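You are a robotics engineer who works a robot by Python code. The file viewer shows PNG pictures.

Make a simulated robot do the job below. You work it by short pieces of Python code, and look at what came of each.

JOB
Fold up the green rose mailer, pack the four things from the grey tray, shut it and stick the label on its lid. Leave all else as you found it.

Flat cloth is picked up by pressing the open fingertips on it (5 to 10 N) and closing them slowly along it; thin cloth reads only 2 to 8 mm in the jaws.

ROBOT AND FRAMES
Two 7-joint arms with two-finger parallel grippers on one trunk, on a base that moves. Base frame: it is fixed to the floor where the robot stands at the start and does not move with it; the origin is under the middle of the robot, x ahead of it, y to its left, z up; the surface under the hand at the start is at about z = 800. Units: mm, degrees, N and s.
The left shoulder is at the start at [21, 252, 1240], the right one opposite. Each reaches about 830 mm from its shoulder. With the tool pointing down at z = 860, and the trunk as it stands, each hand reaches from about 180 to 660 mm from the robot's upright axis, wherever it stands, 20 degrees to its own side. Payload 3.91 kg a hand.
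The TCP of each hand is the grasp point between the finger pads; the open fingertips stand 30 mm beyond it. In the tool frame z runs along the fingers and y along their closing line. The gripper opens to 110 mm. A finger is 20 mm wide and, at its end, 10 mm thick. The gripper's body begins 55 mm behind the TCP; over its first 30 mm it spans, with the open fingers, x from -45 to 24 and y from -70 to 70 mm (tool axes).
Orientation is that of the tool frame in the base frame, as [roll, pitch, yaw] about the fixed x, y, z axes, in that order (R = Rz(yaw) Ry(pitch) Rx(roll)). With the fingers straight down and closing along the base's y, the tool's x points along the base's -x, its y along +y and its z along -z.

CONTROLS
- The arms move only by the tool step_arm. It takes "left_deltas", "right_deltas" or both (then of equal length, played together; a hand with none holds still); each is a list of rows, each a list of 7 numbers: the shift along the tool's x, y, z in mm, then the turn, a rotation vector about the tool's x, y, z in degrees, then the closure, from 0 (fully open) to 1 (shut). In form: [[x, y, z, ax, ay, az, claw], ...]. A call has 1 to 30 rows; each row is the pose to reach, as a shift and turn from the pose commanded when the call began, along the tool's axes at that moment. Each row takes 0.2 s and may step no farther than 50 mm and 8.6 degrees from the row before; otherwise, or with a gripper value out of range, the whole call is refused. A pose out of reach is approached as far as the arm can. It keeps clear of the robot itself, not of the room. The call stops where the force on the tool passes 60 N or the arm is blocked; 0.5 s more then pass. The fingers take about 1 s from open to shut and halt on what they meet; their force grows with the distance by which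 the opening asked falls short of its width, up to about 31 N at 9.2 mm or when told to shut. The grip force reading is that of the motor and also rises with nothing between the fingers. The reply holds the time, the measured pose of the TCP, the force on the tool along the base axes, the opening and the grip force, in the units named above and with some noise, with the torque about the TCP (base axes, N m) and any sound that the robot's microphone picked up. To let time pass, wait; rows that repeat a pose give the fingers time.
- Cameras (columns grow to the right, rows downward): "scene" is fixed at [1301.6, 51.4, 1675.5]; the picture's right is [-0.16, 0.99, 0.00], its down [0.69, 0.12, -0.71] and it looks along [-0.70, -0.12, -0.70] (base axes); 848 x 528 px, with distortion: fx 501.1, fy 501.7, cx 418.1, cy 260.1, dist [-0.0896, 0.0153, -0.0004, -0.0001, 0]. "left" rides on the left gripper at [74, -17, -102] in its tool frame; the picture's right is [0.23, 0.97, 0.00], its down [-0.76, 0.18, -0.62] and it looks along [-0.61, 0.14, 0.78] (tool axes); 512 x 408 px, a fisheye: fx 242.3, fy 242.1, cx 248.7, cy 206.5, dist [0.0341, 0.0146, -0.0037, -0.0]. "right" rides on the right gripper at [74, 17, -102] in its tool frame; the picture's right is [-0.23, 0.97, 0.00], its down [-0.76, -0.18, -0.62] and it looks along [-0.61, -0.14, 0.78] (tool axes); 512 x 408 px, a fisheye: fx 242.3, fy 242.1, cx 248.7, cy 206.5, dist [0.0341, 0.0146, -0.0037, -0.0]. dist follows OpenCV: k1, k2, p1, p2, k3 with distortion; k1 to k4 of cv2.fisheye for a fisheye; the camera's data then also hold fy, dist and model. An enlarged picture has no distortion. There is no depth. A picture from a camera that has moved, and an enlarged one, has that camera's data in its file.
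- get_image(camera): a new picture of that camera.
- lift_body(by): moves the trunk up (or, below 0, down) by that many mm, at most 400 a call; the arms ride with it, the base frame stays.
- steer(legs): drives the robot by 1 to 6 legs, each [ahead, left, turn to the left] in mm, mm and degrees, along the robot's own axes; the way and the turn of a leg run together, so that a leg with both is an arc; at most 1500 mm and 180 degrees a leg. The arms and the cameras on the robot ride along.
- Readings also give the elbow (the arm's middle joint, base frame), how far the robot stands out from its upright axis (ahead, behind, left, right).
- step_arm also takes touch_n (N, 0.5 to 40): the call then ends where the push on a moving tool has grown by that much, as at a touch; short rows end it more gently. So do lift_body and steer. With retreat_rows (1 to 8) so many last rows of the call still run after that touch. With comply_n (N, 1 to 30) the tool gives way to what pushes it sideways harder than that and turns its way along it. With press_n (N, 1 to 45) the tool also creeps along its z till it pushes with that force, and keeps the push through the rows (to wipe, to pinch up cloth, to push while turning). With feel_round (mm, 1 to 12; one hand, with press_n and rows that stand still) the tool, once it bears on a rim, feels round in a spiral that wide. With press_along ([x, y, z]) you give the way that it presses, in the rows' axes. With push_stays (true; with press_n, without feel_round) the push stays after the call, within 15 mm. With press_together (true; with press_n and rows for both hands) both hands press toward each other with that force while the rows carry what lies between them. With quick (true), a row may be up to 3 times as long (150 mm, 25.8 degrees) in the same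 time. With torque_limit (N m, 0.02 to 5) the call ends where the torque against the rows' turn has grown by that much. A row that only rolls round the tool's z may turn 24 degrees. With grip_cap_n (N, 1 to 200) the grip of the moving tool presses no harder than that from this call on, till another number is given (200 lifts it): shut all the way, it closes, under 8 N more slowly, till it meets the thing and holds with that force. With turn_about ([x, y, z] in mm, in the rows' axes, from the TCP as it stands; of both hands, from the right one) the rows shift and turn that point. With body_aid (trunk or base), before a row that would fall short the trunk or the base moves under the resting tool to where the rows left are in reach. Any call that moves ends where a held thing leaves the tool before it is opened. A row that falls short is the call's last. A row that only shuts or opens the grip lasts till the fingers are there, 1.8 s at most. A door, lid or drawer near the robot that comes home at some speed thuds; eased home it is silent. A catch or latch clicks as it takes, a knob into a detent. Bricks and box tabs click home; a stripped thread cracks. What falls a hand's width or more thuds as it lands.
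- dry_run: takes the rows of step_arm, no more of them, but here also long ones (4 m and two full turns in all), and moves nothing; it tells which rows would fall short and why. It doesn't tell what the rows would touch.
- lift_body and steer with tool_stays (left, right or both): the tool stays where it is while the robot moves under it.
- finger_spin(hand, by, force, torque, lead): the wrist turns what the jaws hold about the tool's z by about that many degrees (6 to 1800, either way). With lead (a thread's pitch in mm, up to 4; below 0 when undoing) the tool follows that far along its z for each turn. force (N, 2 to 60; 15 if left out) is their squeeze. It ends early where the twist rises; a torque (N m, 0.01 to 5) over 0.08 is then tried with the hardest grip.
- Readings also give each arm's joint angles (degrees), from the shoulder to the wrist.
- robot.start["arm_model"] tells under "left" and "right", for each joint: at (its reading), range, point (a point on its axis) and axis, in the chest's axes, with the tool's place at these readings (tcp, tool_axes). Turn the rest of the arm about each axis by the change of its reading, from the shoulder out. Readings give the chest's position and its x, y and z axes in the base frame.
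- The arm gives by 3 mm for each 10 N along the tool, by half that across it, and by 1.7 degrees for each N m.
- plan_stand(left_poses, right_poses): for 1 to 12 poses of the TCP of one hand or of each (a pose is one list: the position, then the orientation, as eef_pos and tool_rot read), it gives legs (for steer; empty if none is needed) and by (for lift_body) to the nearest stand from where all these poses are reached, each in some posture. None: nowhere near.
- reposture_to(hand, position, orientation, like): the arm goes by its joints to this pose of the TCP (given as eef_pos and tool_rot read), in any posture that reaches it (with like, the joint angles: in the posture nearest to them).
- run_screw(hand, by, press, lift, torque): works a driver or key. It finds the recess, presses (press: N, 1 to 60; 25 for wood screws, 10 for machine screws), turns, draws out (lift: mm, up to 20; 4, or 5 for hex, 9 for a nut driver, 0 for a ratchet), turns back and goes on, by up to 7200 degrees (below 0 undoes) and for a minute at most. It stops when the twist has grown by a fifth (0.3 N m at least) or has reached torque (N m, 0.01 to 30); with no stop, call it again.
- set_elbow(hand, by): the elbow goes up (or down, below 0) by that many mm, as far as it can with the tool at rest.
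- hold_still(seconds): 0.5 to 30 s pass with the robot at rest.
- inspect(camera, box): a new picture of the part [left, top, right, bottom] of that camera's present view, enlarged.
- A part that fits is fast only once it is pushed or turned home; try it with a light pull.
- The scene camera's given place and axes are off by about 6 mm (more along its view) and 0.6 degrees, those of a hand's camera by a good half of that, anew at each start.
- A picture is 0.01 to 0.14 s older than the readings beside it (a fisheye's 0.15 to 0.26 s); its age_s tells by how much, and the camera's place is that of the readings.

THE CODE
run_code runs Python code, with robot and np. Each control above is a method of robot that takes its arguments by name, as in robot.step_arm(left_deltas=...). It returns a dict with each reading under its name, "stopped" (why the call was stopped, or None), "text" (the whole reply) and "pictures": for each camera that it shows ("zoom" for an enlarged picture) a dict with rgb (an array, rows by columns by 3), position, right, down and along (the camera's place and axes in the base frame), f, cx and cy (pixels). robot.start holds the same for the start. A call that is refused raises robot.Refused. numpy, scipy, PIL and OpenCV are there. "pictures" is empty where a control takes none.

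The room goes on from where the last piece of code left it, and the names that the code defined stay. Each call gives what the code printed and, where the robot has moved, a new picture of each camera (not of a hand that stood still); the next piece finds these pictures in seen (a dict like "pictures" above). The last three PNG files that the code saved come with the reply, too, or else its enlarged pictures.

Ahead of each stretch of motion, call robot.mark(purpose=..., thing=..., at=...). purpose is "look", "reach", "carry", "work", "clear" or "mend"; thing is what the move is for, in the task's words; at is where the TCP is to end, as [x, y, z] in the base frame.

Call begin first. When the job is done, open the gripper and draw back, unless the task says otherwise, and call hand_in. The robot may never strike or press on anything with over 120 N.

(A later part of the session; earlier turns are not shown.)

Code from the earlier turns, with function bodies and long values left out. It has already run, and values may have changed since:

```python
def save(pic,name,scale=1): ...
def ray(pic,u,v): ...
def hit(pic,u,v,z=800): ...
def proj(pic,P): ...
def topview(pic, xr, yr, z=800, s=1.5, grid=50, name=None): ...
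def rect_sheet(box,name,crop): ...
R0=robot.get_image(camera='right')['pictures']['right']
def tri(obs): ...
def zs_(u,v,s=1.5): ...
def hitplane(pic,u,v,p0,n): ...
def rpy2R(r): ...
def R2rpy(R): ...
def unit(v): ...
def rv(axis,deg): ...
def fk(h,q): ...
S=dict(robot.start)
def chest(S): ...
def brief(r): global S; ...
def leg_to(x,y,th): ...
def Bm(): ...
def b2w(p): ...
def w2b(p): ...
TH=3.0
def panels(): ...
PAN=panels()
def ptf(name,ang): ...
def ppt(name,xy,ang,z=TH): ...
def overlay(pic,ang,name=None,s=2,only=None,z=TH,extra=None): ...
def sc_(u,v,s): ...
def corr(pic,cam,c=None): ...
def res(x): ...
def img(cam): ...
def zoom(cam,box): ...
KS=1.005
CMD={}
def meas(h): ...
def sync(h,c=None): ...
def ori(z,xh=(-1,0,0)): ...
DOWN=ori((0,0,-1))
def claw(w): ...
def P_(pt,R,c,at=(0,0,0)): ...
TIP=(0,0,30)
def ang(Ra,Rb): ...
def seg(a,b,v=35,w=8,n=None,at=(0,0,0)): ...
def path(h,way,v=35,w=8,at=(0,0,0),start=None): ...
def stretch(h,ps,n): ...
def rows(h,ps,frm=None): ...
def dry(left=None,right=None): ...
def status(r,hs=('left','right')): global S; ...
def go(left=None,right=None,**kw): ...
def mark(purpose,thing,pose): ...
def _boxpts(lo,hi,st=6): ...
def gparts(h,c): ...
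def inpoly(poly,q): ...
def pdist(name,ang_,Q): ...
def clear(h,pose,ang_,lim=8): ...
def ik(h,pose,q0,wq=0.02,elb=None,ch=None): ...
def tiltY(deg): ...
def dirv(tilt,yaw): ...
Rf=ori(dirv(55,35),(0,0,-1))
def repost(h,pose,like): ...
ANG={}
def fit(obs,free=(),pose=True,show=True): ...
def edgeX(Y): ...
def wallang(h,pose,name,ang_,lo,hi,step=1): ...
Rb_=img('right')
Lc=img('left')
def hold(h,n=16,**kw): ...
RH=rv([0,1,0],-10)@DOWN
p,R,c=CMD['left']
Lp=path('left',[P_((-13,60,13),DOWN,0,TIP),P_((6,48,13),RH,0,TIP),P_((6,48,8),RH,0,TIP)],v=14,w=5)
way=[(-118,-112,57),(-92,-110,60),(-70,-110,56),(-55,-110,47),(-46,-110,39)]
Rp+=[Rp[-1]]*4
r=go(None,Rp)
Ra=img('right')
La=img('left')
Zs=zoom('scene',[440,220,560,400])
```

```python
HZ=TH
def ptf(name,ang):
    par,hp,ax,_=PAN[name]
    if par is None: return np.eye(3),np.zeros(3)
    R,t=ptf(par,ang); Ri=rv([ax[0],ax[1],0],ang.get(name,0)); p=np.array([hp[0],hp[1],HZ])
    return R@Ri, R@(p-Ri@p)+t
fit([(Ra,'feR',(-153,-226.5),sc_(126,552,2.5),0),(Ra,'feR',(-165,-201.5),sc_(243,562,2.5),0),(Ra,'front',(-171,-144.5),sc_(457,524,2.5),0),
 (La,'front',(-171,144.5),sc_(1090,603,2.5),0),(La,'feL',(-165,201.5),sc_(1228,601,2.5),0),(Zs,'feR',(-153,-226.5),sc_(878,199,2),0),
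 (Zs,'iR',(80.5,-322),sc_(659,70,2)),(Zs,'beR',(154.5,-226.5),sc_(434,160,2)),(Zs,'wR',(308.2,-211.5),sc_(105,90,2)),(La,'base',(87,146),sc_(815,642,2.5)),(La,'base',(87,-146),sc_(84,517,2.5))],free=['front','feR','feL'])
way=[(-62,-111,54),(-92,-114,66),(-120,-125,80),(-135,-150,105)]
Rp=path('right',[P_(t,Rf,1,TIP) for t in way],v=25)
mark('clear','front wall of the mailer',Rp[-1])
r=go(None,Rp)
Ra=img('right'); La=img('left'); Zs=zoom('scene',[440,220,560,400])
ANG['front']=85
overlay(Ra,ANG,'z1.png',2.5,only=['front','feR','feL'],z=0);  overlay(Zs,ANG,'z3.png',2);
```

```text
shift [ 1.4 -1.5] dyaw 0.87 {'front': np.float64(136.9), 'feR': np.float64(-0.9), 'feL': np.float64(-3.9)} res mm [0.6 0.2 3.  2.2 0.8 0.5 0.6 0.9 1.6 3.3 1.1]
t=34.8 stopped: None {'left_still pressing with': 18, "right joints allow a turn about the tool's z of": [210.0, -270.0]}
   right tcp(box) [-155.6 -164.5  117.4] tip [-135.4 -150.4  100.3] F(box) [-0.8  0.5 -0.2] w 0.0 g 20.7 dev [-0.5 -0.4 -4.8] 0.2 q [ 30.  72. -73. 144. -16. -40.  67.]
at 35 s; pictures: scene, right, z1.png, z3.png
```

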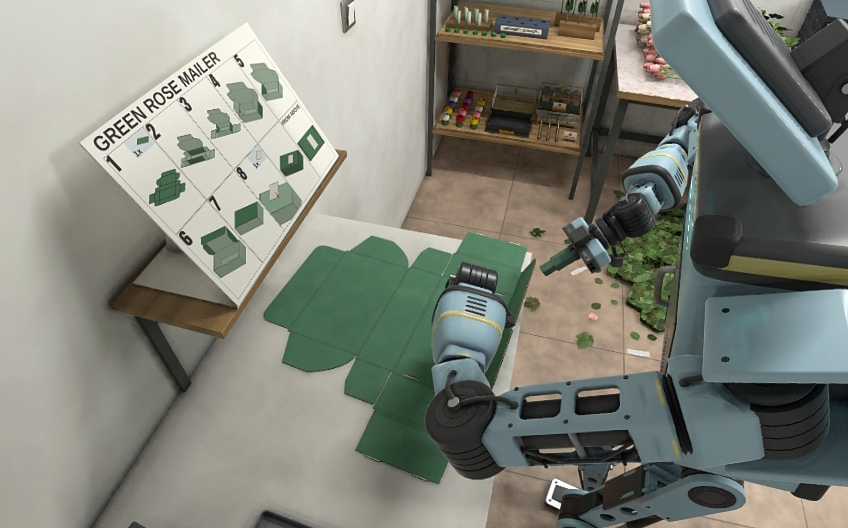

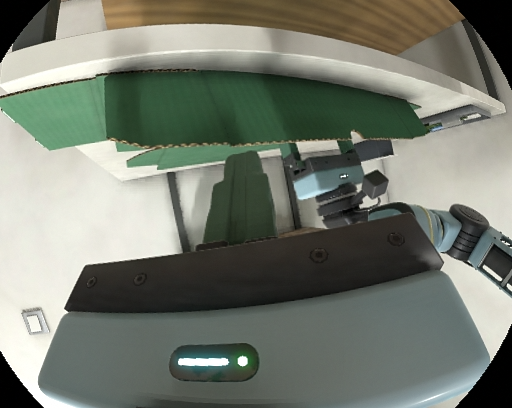

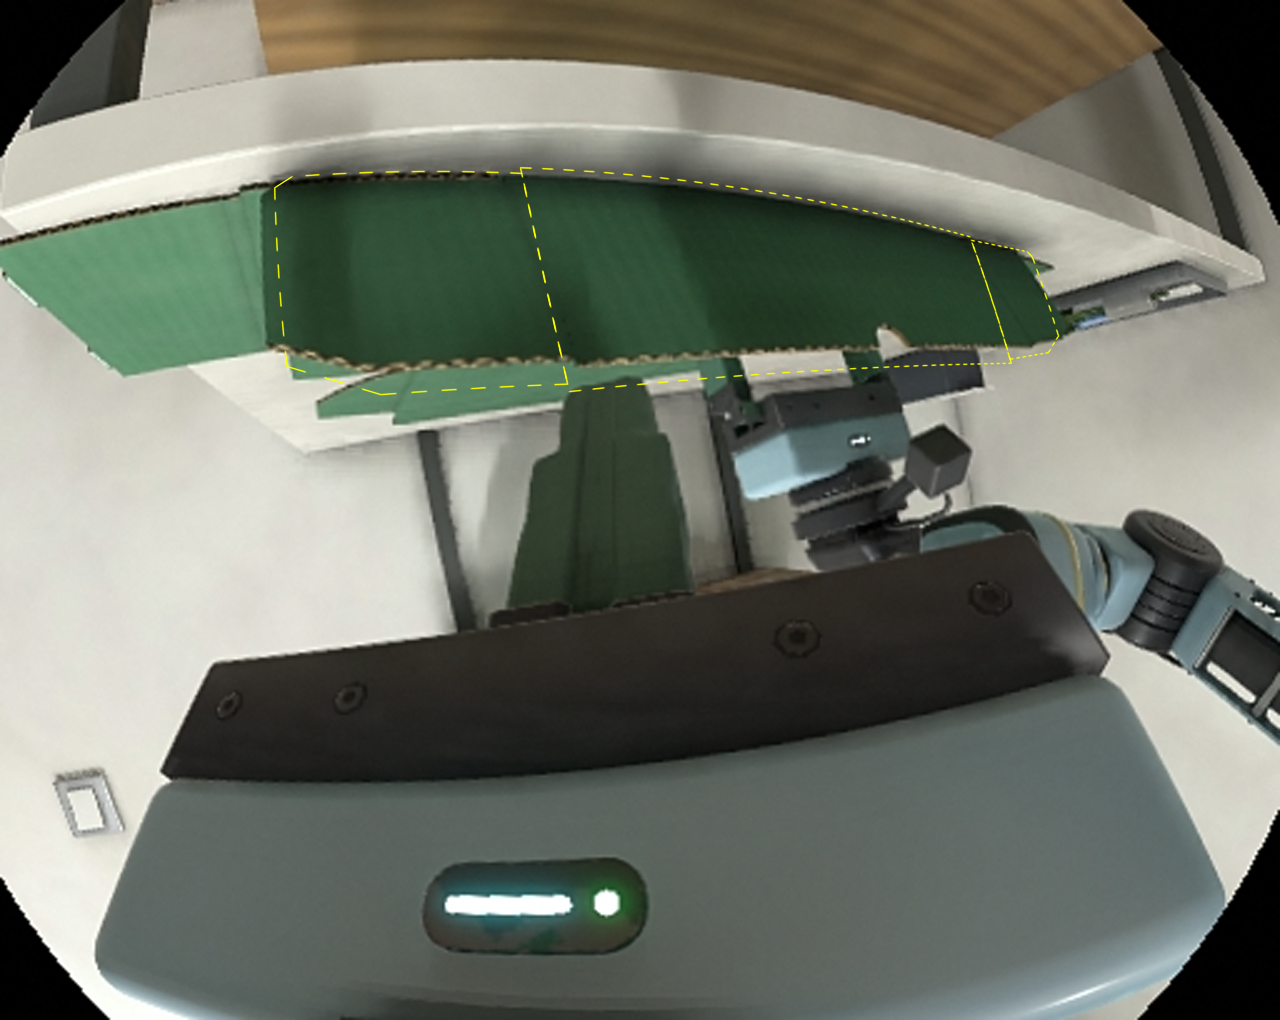

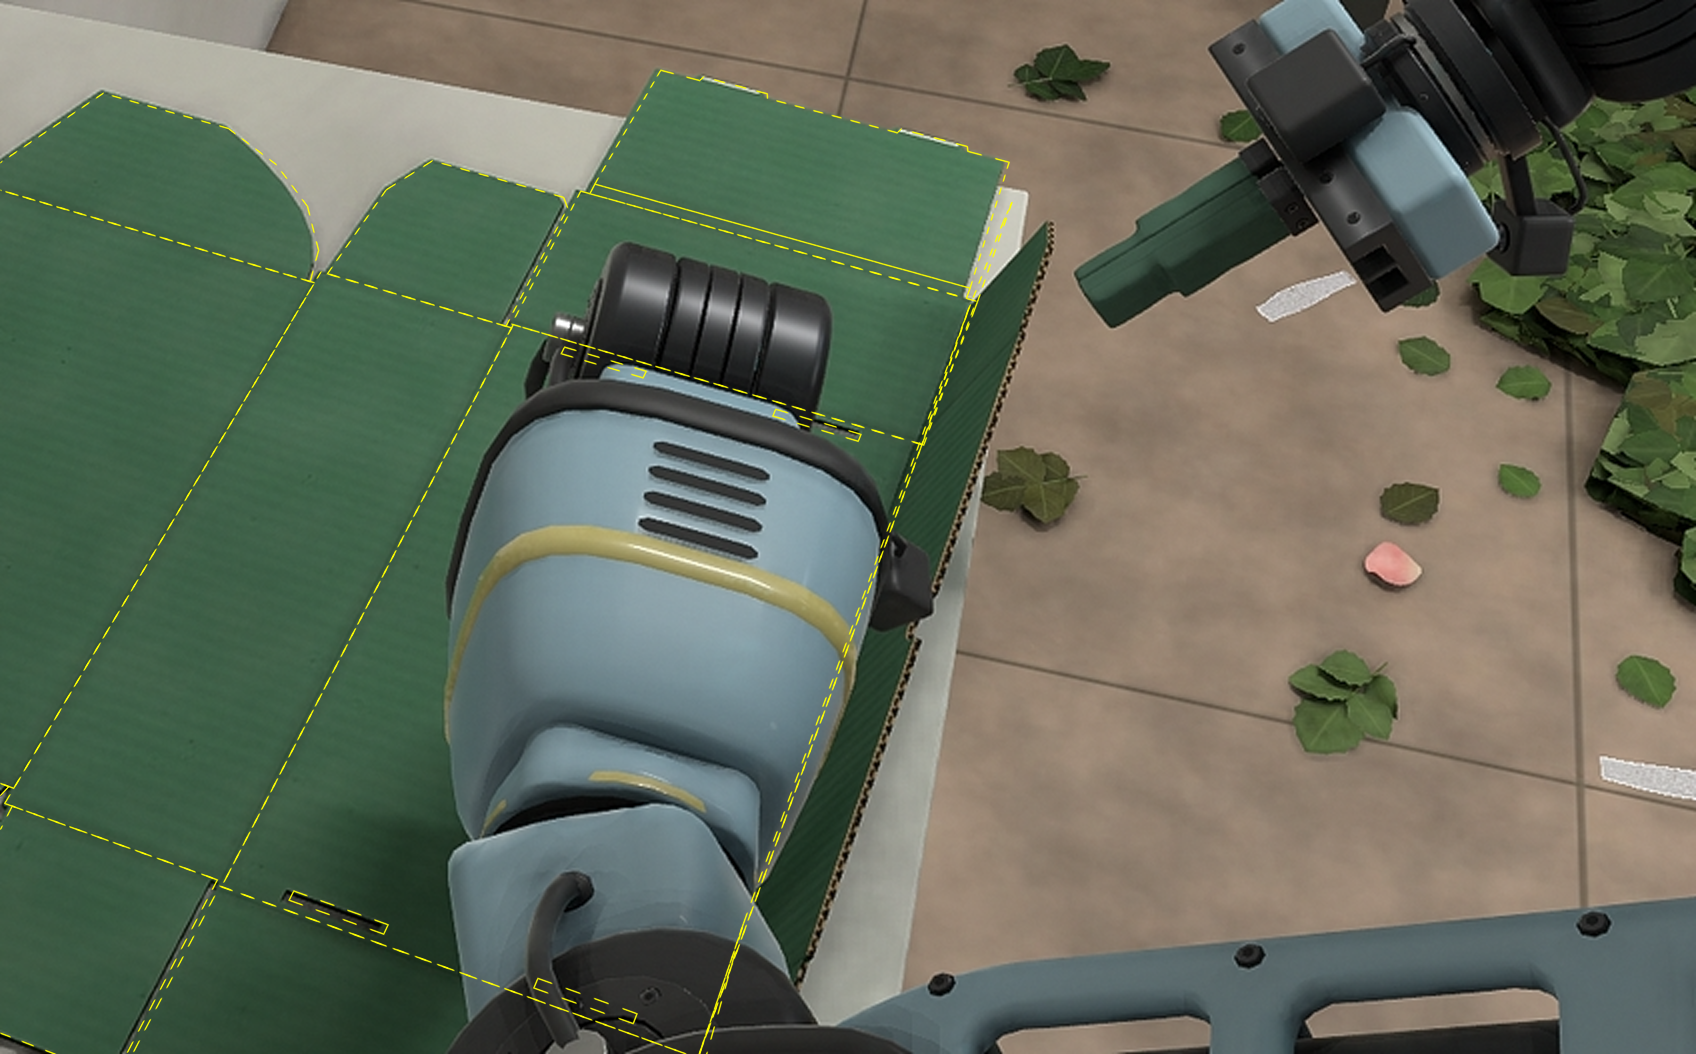

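```python
ANG.update(feR=0,feL=0,front=72)
fit([(Ra,'feR',(-153,-226.5),sc_(267,343,2.5),0),(Ra,'feR',(-165,-201.5),sc_(365,360,2.5),0),(Ra,'front',(-171,-144.5),sc_(566,356,2.5),0),(Zs,'feR',(-153,-226.5),sc_(1049,222,2))],free=['front'],pose=False)
# wing outline in blank coordinates, from the first right-hand picture
o_old=np.array([631.12,33.53,799.0]); Rb_old=rv([0,0,1],-104.84); R0c=corr(R0,'right')
for uv in [(762,380),(755,352),(740,320),(722,294),(680,254),(640,226),(581,191),(399,198),(776,375),(808,232)]:
    P=hit(R0c,*sc_(*uv,2.5),z=802); print(uv,((P-o_old)@Rb_old)[:2])
```

```text
shift [ 0. -0.] dyaw 0.00 {'front': np.float64(71.2)} res mm [4.3 4.8 7.4 2.6]
(762, 380) [ 175.7 -143.1]
(755, 352) [ 180.2 -154.8]
(740, 320) [ 187.6 -167.5]
(722, 294) [ 195.4 -177.2]
(680, 254) [ 211.8 -191.3]
(640, 226) [ 226.2 -200.8]
(581, 191) [ 246.5 -212.6]
(399, 198) [ 310.3 -212.5]
(776, 375) [ 170.4 -145.6]
(808, 232) [ 166.9 -203.1]
at 35 s; pictures: none, as the robot has not moved
```

```python
for n,s in (('L',1),('R',-1)):
    par,hp,ax,_=PAN['w'+n]; PAN['w'+n]=(par,hp,ax,[(x,y*s) for x,y in [(175,138.2),(176,143),(180.2,154.8),(187.6,167.5),(195.4,177.2),(211.8,191.3),(226.2,200.8),(246.5,212.6),(310.3,212.5),(337.4,138.2)]])
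ANG.update(front=72)
RH=rv([0,1,0],-17)@DOWN
Lhold=P_((-48,68,6),RH,0,TIP); print('hold',clear('left',Lhold,ANG,12))
for b,l in ((120,0),(130,-10),(135,-15),(140,-22)): print(b,l,clear('left',Lhold,{**ANG,'back':b,'lid':l},10))
def forkR(tilt,yaw,roll): return rv([0,1,0],-roll)@rv([0,0,1],yaw)@rv([1,0,0],tilt)@DOWN
def fork(pt,tilt,yaw,roll,w=110): return P_(pt,forkR(tilt,yaw,roll),claw(w),(0,-w/2,30))
def lidpt(b,l,X,Y,z=0): return ppt('lid',(X,Y),{'back':b,'lid':l},z)
steps=[('scoop',fork((216,-197,1.5),5,-33,0),{}),
('lift',fork((214,-187,24),35,-20,0),{'wR':25,'back':4}),
('tilt',fork((205,-172,30),60,-5,10),{'wR':30,'back':12,'lid':-5}),
('in',fork(lidpt(22,-8,192,-132),70,0,15),{'wR':22,'back':22,'lid':-8}),
('45',fork(lidpt(45,-5,190,-130),78,0,35,90),{'wR':14,'back':45,'lid':-5}),
('70',fork(lidpt(70,5,190,-130),84,0,55,70),{'wR':10,'back':70,'lid':5}),
('95',fork(lidpt(95,15,190,-130),86,0,70,60),{'wR':8,'back':95,'lid':15}),
('115',fork(lidpt(115,5,190,-130),86,0,72,60),{'wR':8,'back':115,'lid':5}),
('138',fork(lidpt(138,-20,190,-130),86,0,72,60),{'wR':8,'back':138,'lid':-20})]
cp,cR=chest(S); ch2=(cp+Bm()@np.array([75,0,0]),cR); q=S['right_joint angles']
for n,pose,a in steps:
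    q,e,el=ik('right',pose,q,ch=ch2); print(n,w2b(pose[0]),np.round(q),'%.0f'%e,np.round(el),clear('right',pose,{**ANG,**a},8))
print(ik('left',Lhold,S['left_joint angles'],ch=ch2))
```

```text
hold ['f+-base 0', 'f+-TABLE 3', 'f--base 0', 'f--TABLE 3']
120 0 ['f+-base 0', 'f+-TABLE 3', 'f--base 0', 'f--TABLE 3']
130 -10 ['f+-base 0', 'f+-TABLE 3', 'f--base 0', 'f--TABLE 3', 'wrist-tuck 1']
135 -15 ['f+-base 0', 'f+-TABLE 3', 'f--base 0', 'f--TABLE 3', 'wrist-lid 8', 'wrist-tuck 0']
140 -22 ['f+-base 0', 'f+-TABLE 3', 'f--base 0', 'f--TABLE 3', 'wrist-lid 7', 'wrist-tuck 0']
scoop [ 244.4 -153.2   36.2] [ 68.   6. -43.  39.  41. -82.  51.] 0 [ -60. -246.  272.] ['f--wR 2', 'f--TABLE 1']
lift [ 223.5 -160.8   80.1] [ 54.  19. -28.  65.  61. -78.  32.] 0 [-117. -320.  220.] ['f--wR 3']
tilt [ 194.3 -170.5   91.7] [ 47.  18. -14.  60.  83. -82.  -4.] 0 [-145. -324.  196.] []
in [ 169.9 -141.4   96.7] [ 44.  15. -11.  61.  90. -85. -13.] 0 [-155. -310.  183.] ['f--back 8', 'f--lid 0', 'f--wR 0']
45 [ 134.  -150.   113.4] [ 36.  16.  -5.  71.  96. -87. -32.] 0 [-196. -312.  157.] ['f--back 6', 'f--lid 0', 'f--wR 0', 'body-beR 5']
70 [  93.  -156.2  120.8] [ 29.  15.  -0.  77. 101. -90. -51.] 0 [-230. -310.  141.] ['f--back 5', 'f--lid 0', 'f--wR 0', 'body-beR 4']
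95 [  47.1 -157.8  116.2] [ 21.  15.   3.  85. 103. -92. -66.] 0 [-271. -308.  127.] ['f--back 3', 'f--lid 0', 'f--beR 6', 'f--wR 0', 'body-beR 2', 'body-wR 7']
115 [  15.  -157.8  106.7] [ 15.  15.   4.  89. 103. -92. -69.] 0 [-304. -308.  121.] ['f--back 2', 'f--lid 0', 'f--beR 4', 'f--wR 0', 'body-beR 0', 'body-wR 3', 'cam-iR 6']
138 [ -12.2 -157.8   86.4] [ 11.  15.   5.  91. 103. -93. -72.] 0 [-329. -306.  118.] ['f--back 1', 'f--lid 0', 'f--beR 2', 'f--wR 0', 'body-beR 0', 'body-wR 4', 'cam-sR 6', 'cam-iR 0', 'cam-TABLE 0']
(array([ 64.2,  22.2, -97. , 118.6,  32.2, -92.4, 100.8]), np.float64(0.0074528550124195155), array([-76. , 373.5, 240.6]))
at 35 s; pictures: none, as the robot has not moved
```

```python
sync('left'); p,R,c=CMD['left']; CMD['left']=(p-np.array([0,0,5]),R,c)
Lp=path('left',[P_((2,50,16),rv([0,1,0],-10)@DOWN,0,TIP),P_((-48,68,16),RH,0,TIP)],v=14,w=4)
mid=P_((-70,-165,125),forkR(10,-15,0)@np.eye(3),0.6,TIP); mid=P_((-70,-165,125),rv([0,1,0],-28)@forkR(15,-15,0),0.6,TIP)
Rp=path('right',[mid,P_((60,-170,105),rv([0,1,0],-8)@forkR(8,-28,0),0.1,TIP),fork((209-75,-208,45),5,-33,0)],v=36)
print([clear('right',q,ANG,12) for q in Rp]); 
d=dry(Lp,Rp)
if 'every row' in d['text']:
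    mark('reach','lid wing of the mailer',b2w((240,-164,80)))
    r=go(Lp,Rp)
    r=robot.steer(legs=[[75,0,0]],tool_stays='left'); status(r); sync('right'); print(S['robot x, y, heading'])
```

```text
[[], [], [], [], [], [], [], [], [], [], [], [], [], [], []]
DRY: right hand would fall short: row 1, 2, 3, 4, 5 (row 1: joint 4 at its end (1 is at the shoulder); short by 11.0 mm and 7.0 degrees; another posture of the arm reaches the last pose; with body_aid the robot looks for a place from which the rows are in reach)
at 35 s; pictures: scene
```

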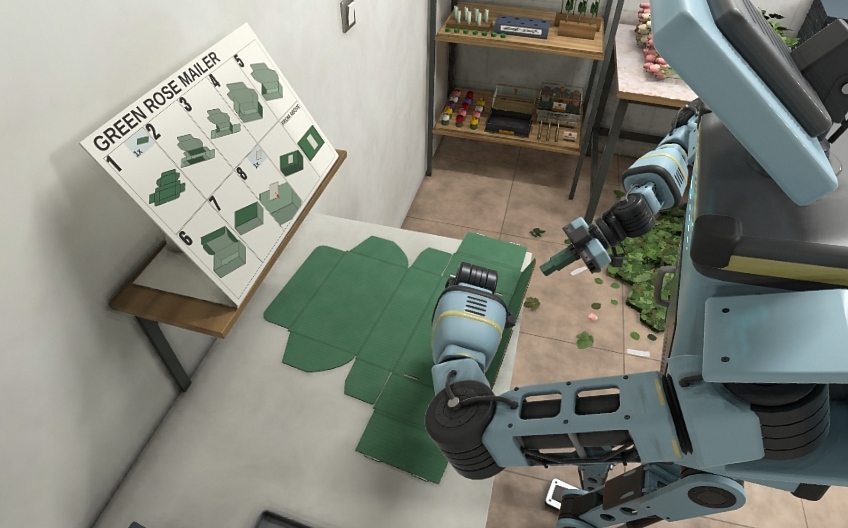

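```python
Rp=path('right',[P_((-85,-158,103),ori(dirv(52,33),(0,0,-1)),0.9,TIP),P_((-5,-168,108),rv([0,1,0],-28)@forkR(15,-15,0),0.6,TIP),P_((80,-168,92),rv([0,1,0],-8)@forkR(8,-28,0),0.1,TIP),fork((209-75,-208,45),5,-33,0)],v=36)
cl=[clear('right',q,ANG,10) for q in Rp]; print(cl)
d=dry(Lp,Rp)
if 'every row' in d['text'] and not any(cl):
    mark('reach','lid wing of the mailer',b2w((240,-164,80)))
    r=go(Lp,Rp)
    r=robot.steer(legs=[[75,0,0]],tool_stays='left'); status(r); sync('right'); print(S['robot x, y, heading'])
```

```text
[[], [], [], [], [], [], [], [], [], [], [], [], [], [], []]
DRY: every row is in reach
t=38.5 stopped: None {"left joints allow a turn about the tool's z of": [300.0, -130.0], "right joints allow a turn about the tool's z of": [140.0, -230.0]}
   left tcp(box) [-58.5  67.4  42. ] tip [-49.8  67.5  13.3] F(box) [-0.1  0.6  0.8] w 109.8 g 0.1 dev [-1.7 -0.6 -2.7] 0.3 q [ 70.  22. -94. 109.  39. -86.  93.]
   right tcp(box) [ 161.8 -164.9   77.8] tip [ 163.3 -162.6   47.9] F(box) [ 1.1 -0.2 -0.4] w 109.9 g 0.2 dev [-0.6 -0.6 -1.9] 0.2 q [ 76.  17. -66.  52.  63. -81.  61.]
t=40.7 stopped: None {}
   left tcp(box) [-58.5  67.5  41.2] tip [-49.8  67.6  12.5] F(box) [ 0.4 -0.  -0.3] w 109.8 g 0.1 dev [-1.7 -0.5 -3.5] 0.3 q [ 66.  22. -98. 120.  34. -93. 102.]
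   right tcp(box) [ 237.9 -166.6   77.7] tip [ 239.5 -164.3   47.8] F(box) [-0.   0.1  0.2] w 109.9 g 0.1 dev [75.5 -2.3 -2. ] 0.2 q [ 76.  17. -66.  52.  63. -81.  61.]
[741.6, 383.8, -105.9]
at 41 s; pictures: scene, right, left
```

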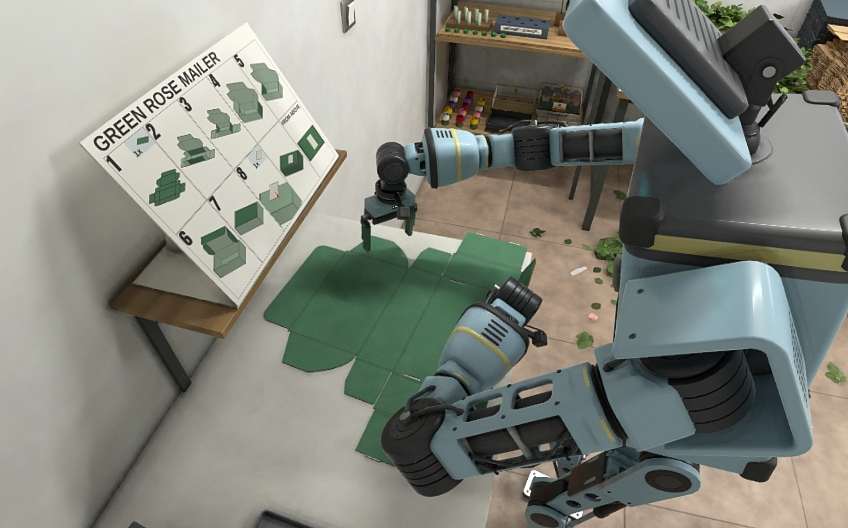

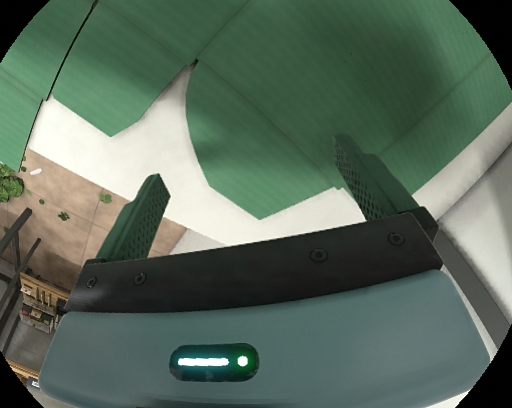

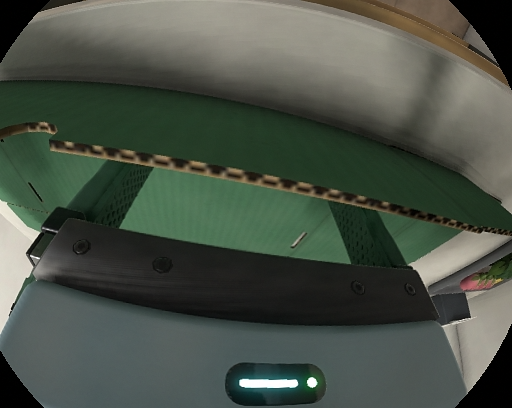

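```python
sync('left')
mark('work','floor panel of the mailer, held down',P_((-50,68,6),RH,0,TIP))
r=hold('left',18)
Ra=img('right'); Zs=zoom('scene',[280,190,460,310])
p,R=meas('right'); tips=[p+R@np.array([sx*10,sy*55,30]) for sx in (1,-1) for sy in (1,-1)]
overlay(Ra,ANG,'z1.png',2.5,extra=tips);  overlay(Zs,ANG,'z3.png',2,extra=tips);
```

```text
t=41.8 stopped: None {'left_mean force': [2.35, -0.72, 12.73], 'left_still pressing with': 18, 'right_mean force': [0.14, 0.0, -0.36], "left joints allow a turn about the tool's z of": [320.0, -130.0]}
   left tcp(box) [-58.6  67.6  33.7] tip [-49.7  67.6   5. ] F(box) [ 1.   5.8 24.1] w 109.5 g 0.0 dev [-0.1  0.1 -7.5] 0.4 q [ 65.  22. -98. 119.  32. -92. 102.]
at 42 s; pictures: scene, left, z1.png, z3.png
```

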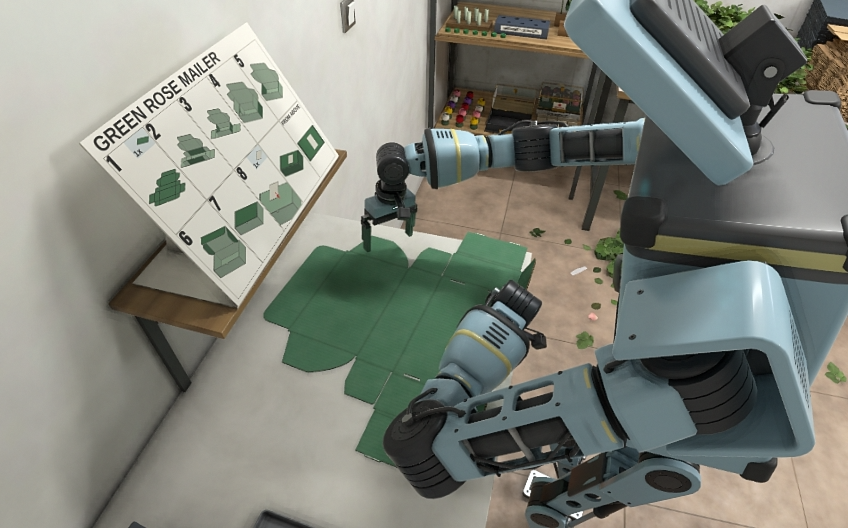

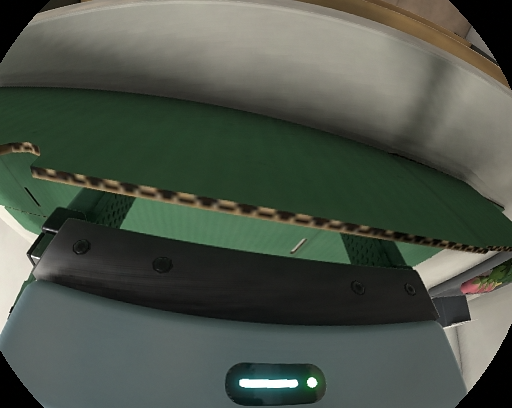

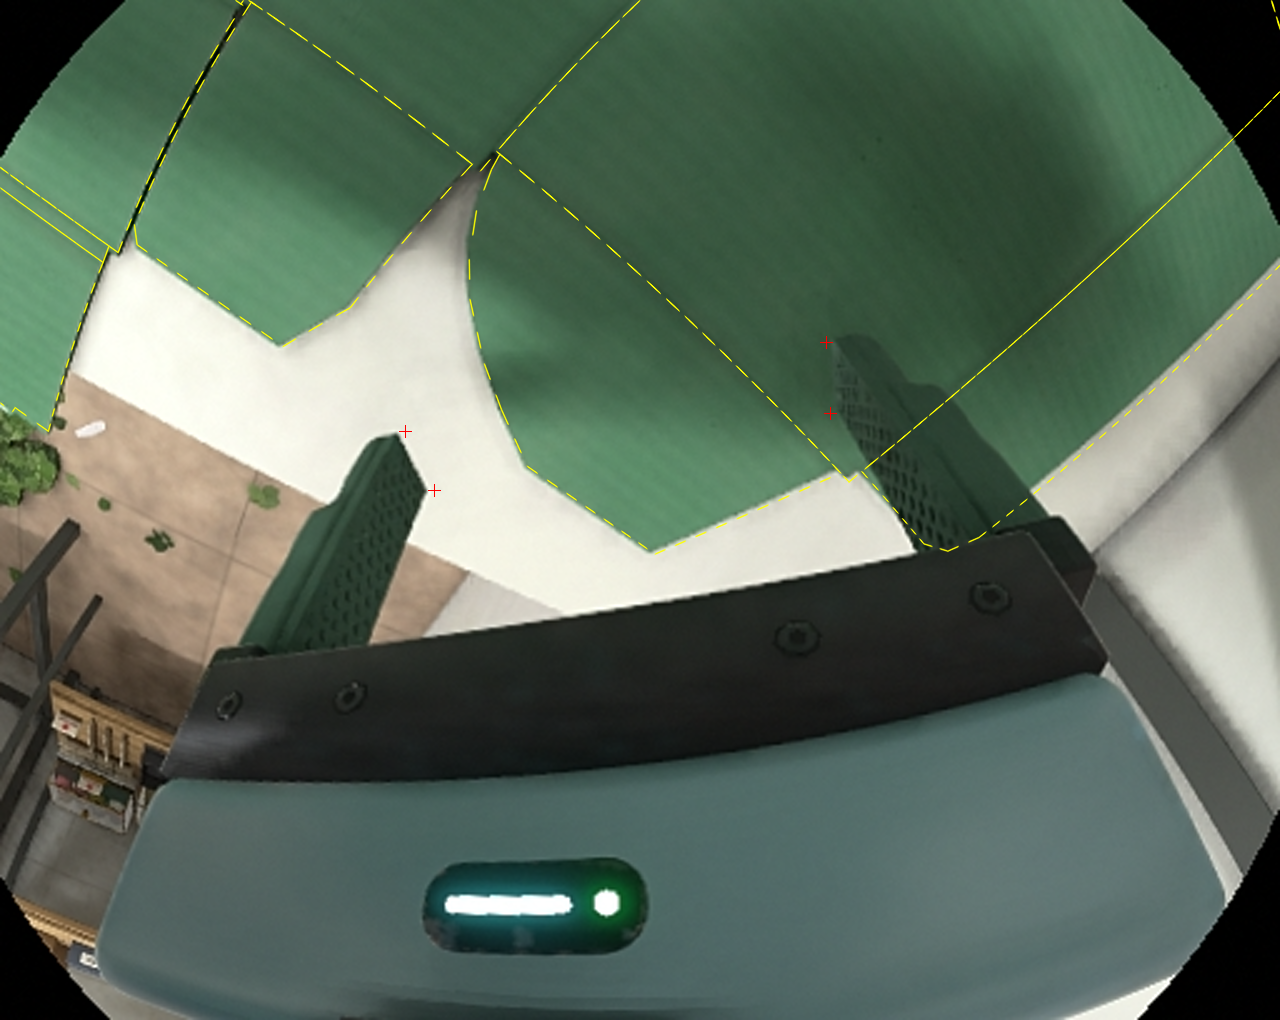

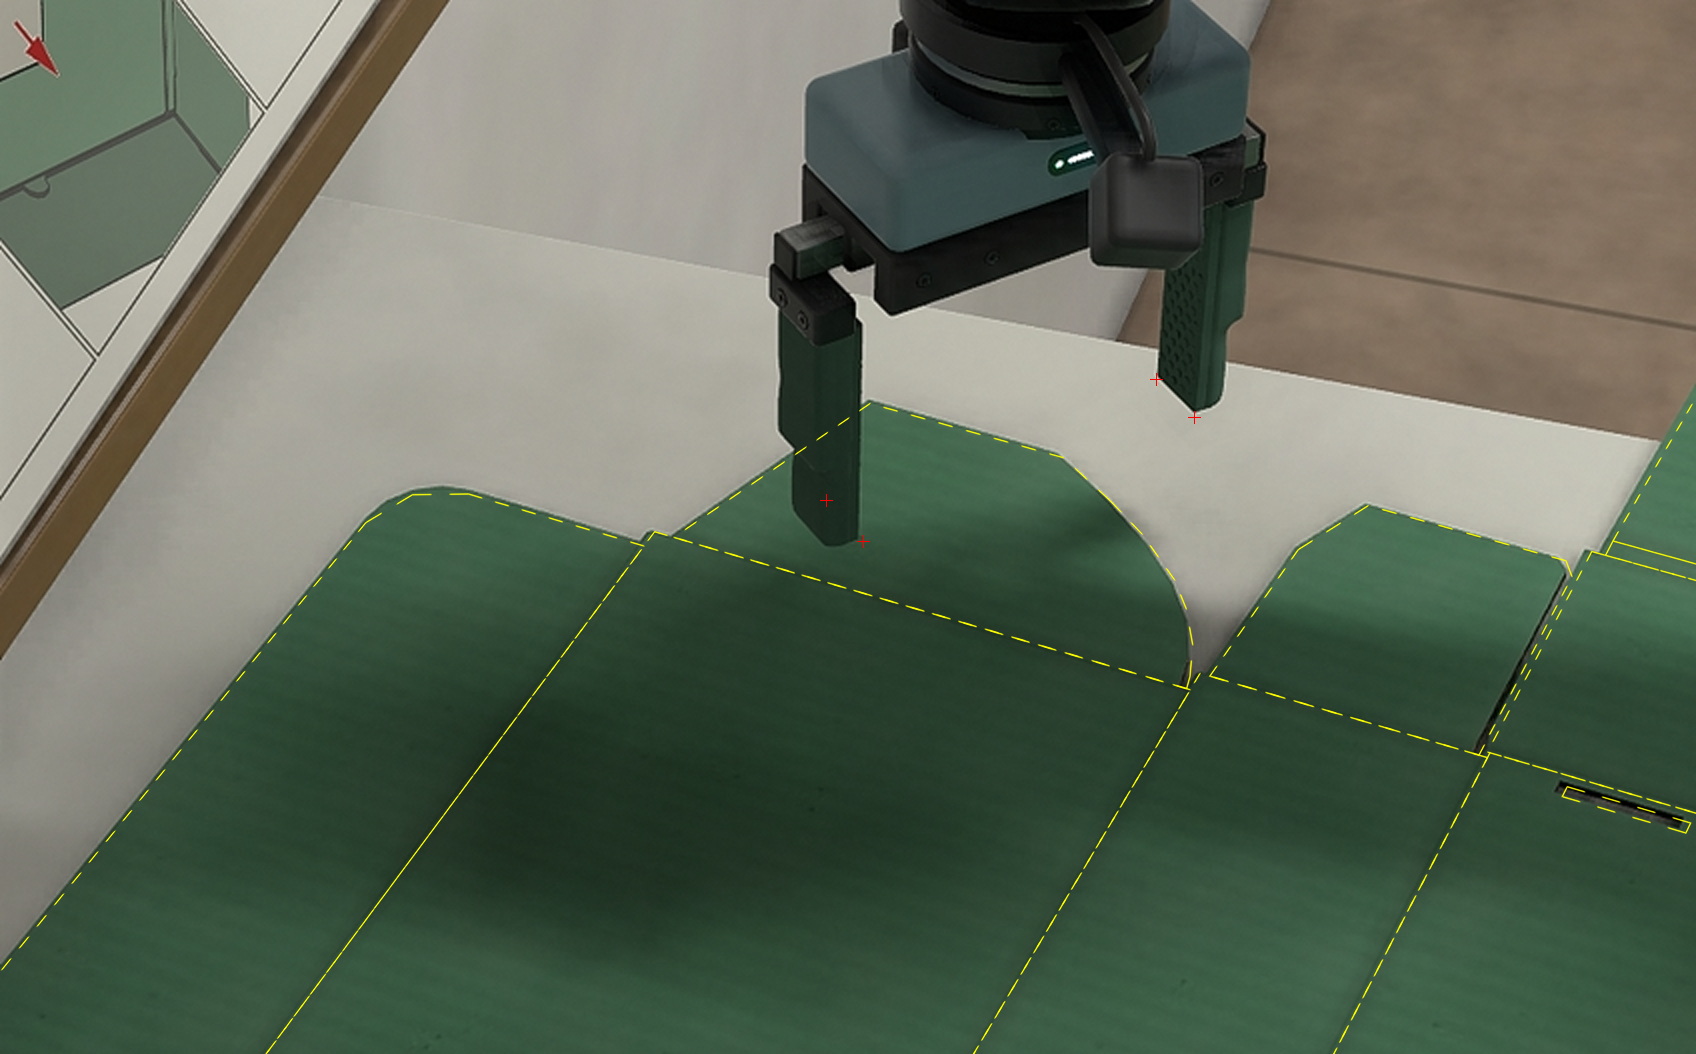

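```python
def Apt(h,w=None,s=-1):
    p,R=meas(h); w=S[h+'_width'] if w is None else w; return w2b(p+R@np.array([0,s*w/2,30]))
nW=np.array([-0.55,-0.835,0]); E0=np.array([219,-196,0.])
mark('reach','lid wing of the mailer',fork(E0,5,-33,0))
r=go(None,path('right',[fork(E0+7*nW+[0,0,8],5,-33,0)],v=20)); print(Apt('right'))
r=go(None,path('right',[fork(E0+7*nW+[0,0,-3],5,-33,0)],v=2),touch_n=2.5); print(Apt('right'), r['text'].split('\n')[-1])
```

```text
t=43.3 stopped: None {'left_still pressing with': 18, "right joints allow a turn about the tool's z of": [120.0, -230.0]}
   right tcp(box) [ 245.1 -159.3   40. ] tip [ 246.6 -157.    10.1] F(box) [-0.8 -0.2 -0.2] w 109.9 g 0.1 dev [ 1.5 -1.2 -2.7] 0.2 q [ 74.  11. -66.  41.  62. -76.  56.]
[ 216.8 -202.9    5.1]
t=45.1 stopped: stopped in row 6 (right hand): the force on the tool changed by as much as was asked; the commanded pose now lies on the row's line, as far along as the tool got {'left_still pressing with': 18, "right joints allow a turn about the tool's z of": [120.0, -230.0], 'stopped in row 6 (right hand)': "the force on the tool changed by as much as was asked; the commanded pose now lies on the row's line, as far along as the tool got"}
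   right tcp(box) [ 243.6 -158.1   35.3] tip [ 245.1 -155.9    5.4] F(box) [-0.1  0.6  0.3] w 109.9 g 0.1 dev [ 0.  -0.   3.6] 0.2 q [ 74.  11. -66.  40.  61. -76.  56.]
[ 215.3 -201.7    0.4] stopped in row 6 (right hand): the force on the tool changed by as much as was asked; the commanded pose now lies on the row's line, as far along as the tool got
at 45 s; pictures: scene, right
```

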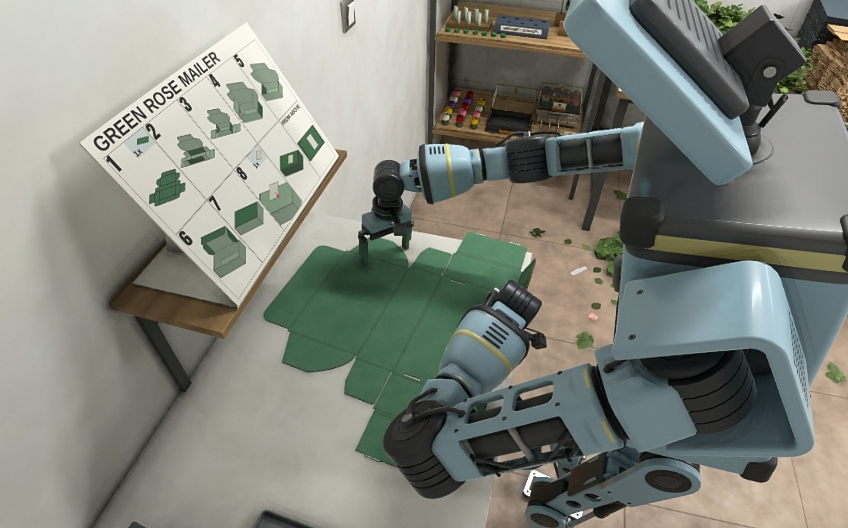

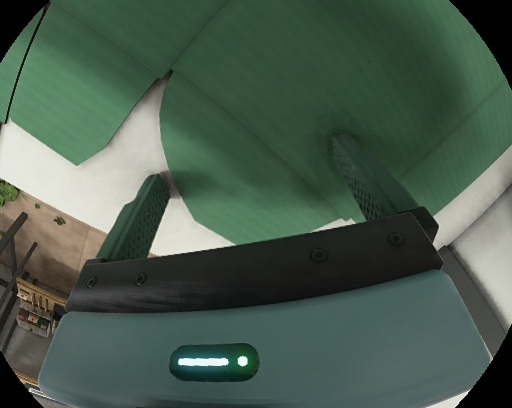

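```python
Rp=path('right',[fork(E0-2.5*nW+[0,0,0.5],5,-33,0)],v=3.3); Rp+=[Rp[-1]]*2
mark('work','lid and back wall of the mailer',Rp[-1])
r=go(None,Rp); print(Apt('right'),np.array(r['right_mean force'])@Bm())
save(zoom('right',[120,140,220,230]),'z1.png',1.5)
```

```text
t=46.1 stopped: None {'left_mean force': [4.29, -1.32, 17.22], 'left_still pressing with': 18, 'right_mean force': [-1.89, 1.37, 0.29], "right joints allow a turn about the tool's z of": [120.0, -230.0]}
   right tcp(box) [ 248.8 -151.9   36.3] tip [ 250.  -149.9    6.4] F(box) [-2.1 -1.6 -0.4] w 110.1 g 1.3 dev [-0.  -1.8  1.1] 0.6 q [ 75.   8. -65.  35.  61. -75.  54.]
[ 219.9 -195.8    2.1] [-0.9 -2.2  0.3]
at 46 s; pictures: scene, right, z1.png
```

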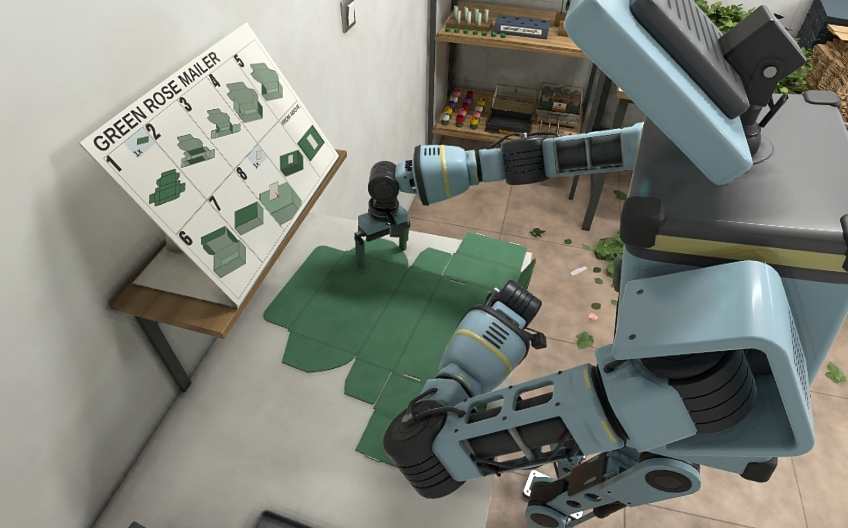

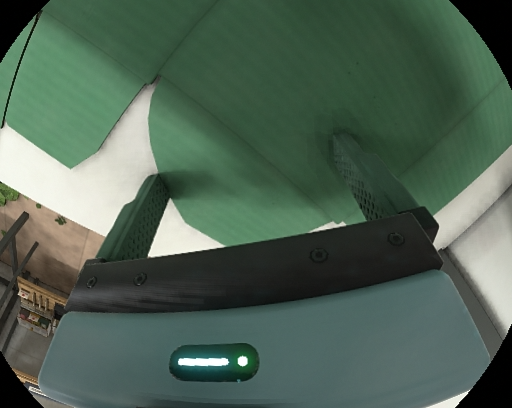

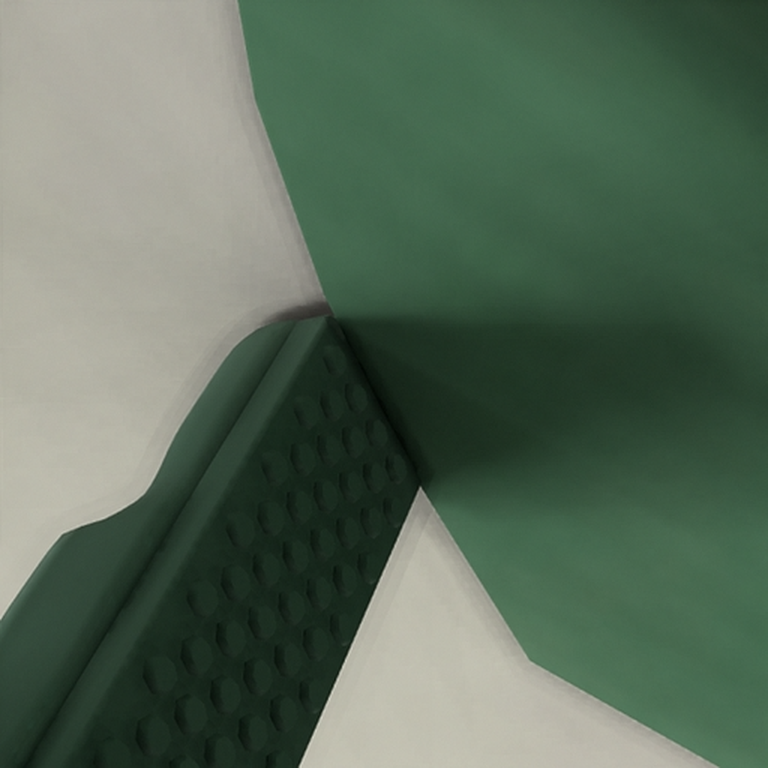

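```python
def wingA(th,pre=3.8):
    t=np.radians(th); L=57.6-pre*0.835
    return np.array([219+0.55*pre,-138.2-L*np.cos(t)-2.2*np.sin(t),3.2+L*np.sin(t)-2.2*np.cos(t)])
Rp=[fork(wingA(0)+[0,0,-1.5],5,-33,0)]*2+[fork(wingA(t),5+t*0.15,-33+t*0.2,0) for t in (3,8,14,20,26,32,38)]; Rp+=[Rp[-1]]*2
dry(None,Rp)
r=go(None,Rp); print(Apt('right'),np.array(r['right_mean force'])@Bm())
Ra=img('right'); overlay(Ra,{**ANG,'wR':38},'z1.png',2.5); save(zoom('scene',[320,200,440,280]),'z2.png',1.5)
```

```text
DRY: every row is in reach
t=48.4 stopped: None {'left_mean force': [2.75, -1.39, 16.86], 'left_still pressing with': 18, 'right_mean force': [0.1, 0.22, 0.37], "right joints allow a turn about the tool's z of": [120.0, -220.0]}
   right tcp(box) [ 240.9 -138.3   75.2] tip [ 243.1 -133.5   45.7] F(box) [ 0.9  0.  -0.2] w 109.6 g 0.0 dev [-1.   0.3  0.5] 0.5 q [ 74.  15. -63.  51.  64. -78.  53.]
[ 220.  -182.2   36. ] [-0.2  0.   0.4]
at 48 s; pictures: scene, right, z1.png, z2.png
```

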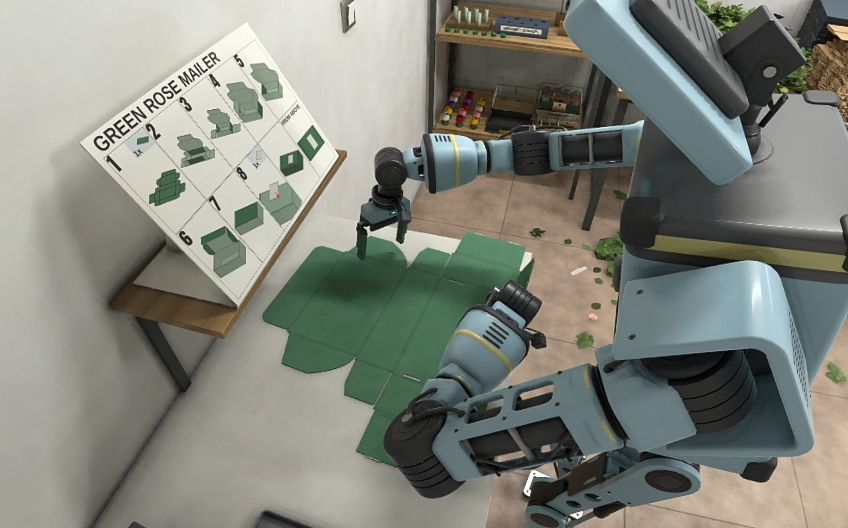

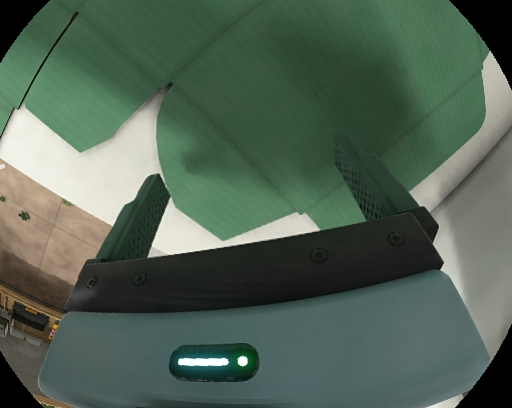

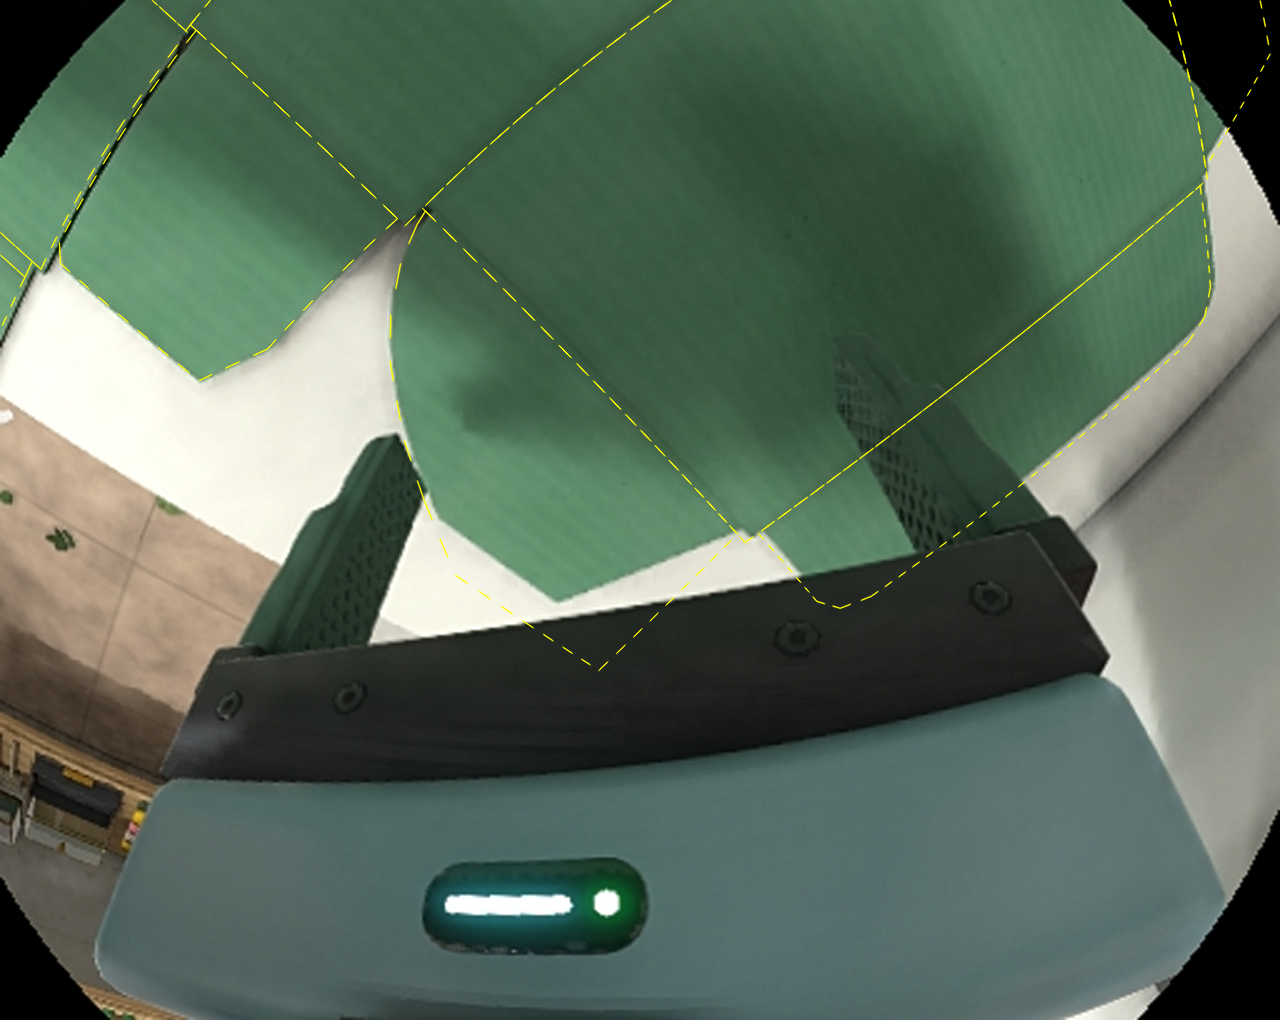

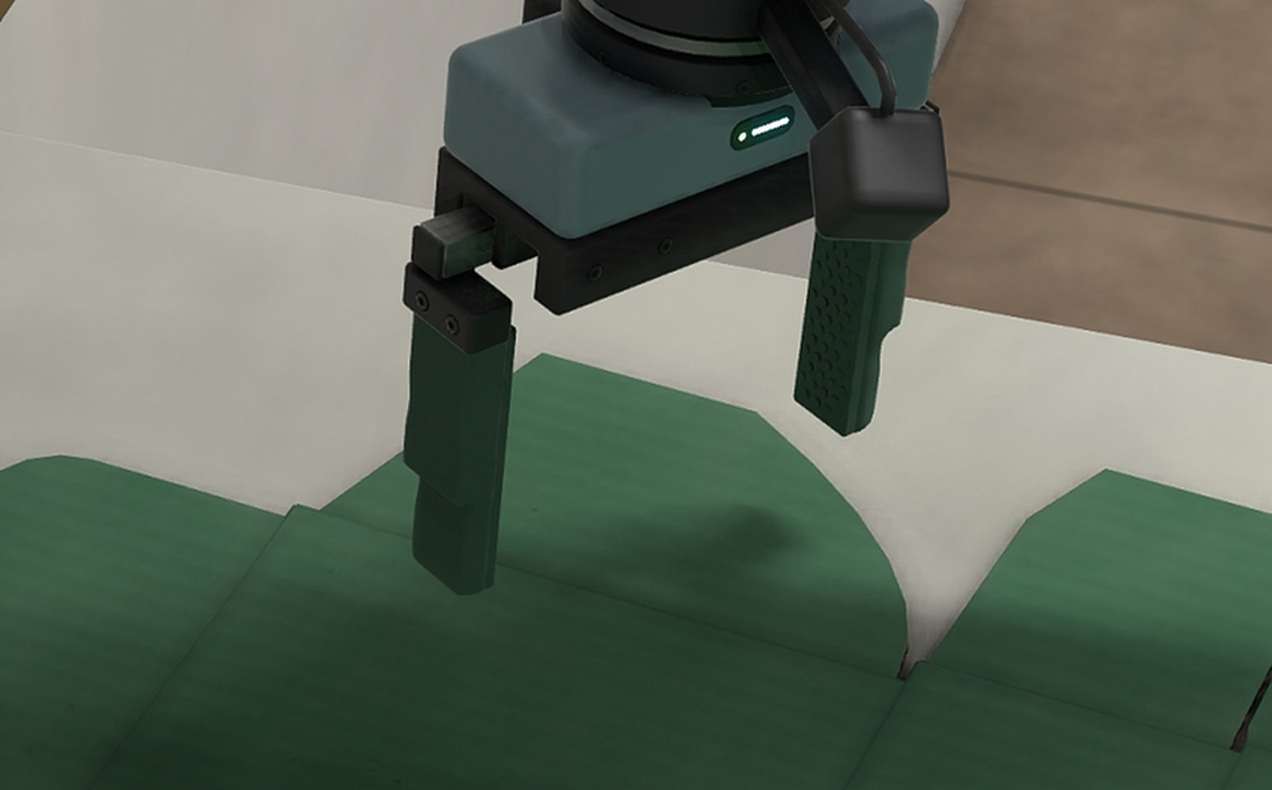

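```python
Zs=zoom('scene',[320,200,440,280]); ANG['wR']=10
k=1/KS
fit([(Ra,'wR',(246.5*k,-212.6*k),sc_(436,517,2.5)),(Ra,'wR',(310.3*k,-212.5*k),sc_(559,601,2.5)),(Ra,'beR',(154.5,-226.5),sc_(200,381,2.5)),(Ra,'beR',(166.4,-201.5),sc_(268,349,2.5)),(Ra,'lid',(342,-137.5),sc_(750,539,2.5)),(Ra,'oR',(87.7,-233),sc_(45,271,2.5)),
(Zs,'wR',(246.5*k,-212.6*k),sc_(757,411,1.5)),(Zs,'wR',(310.3*k,-212.5*k),sc_(542,353,1.5)),(Zs,'beR',(154.5,-226.5),sc_(1105,469,1.5)),(Zs,'lid',(342,-137.5),sc_(295,505,1.5)),(Zs,'back',(173,-144.5),sc_(918,661,1.5))],free=['wR'])
overlay(Ra,ANG,'z1.png',2.5);
```

```text
shift [ 0.5 -0.1] dyaw 0.49 {'wR': np.float64(1.0)} res mm [1.4 1.7 2.2 2.3 1.  0.6 2.4 1.1 1.5 2.4 1.2]
at 48 s; pictures: z1.png
```

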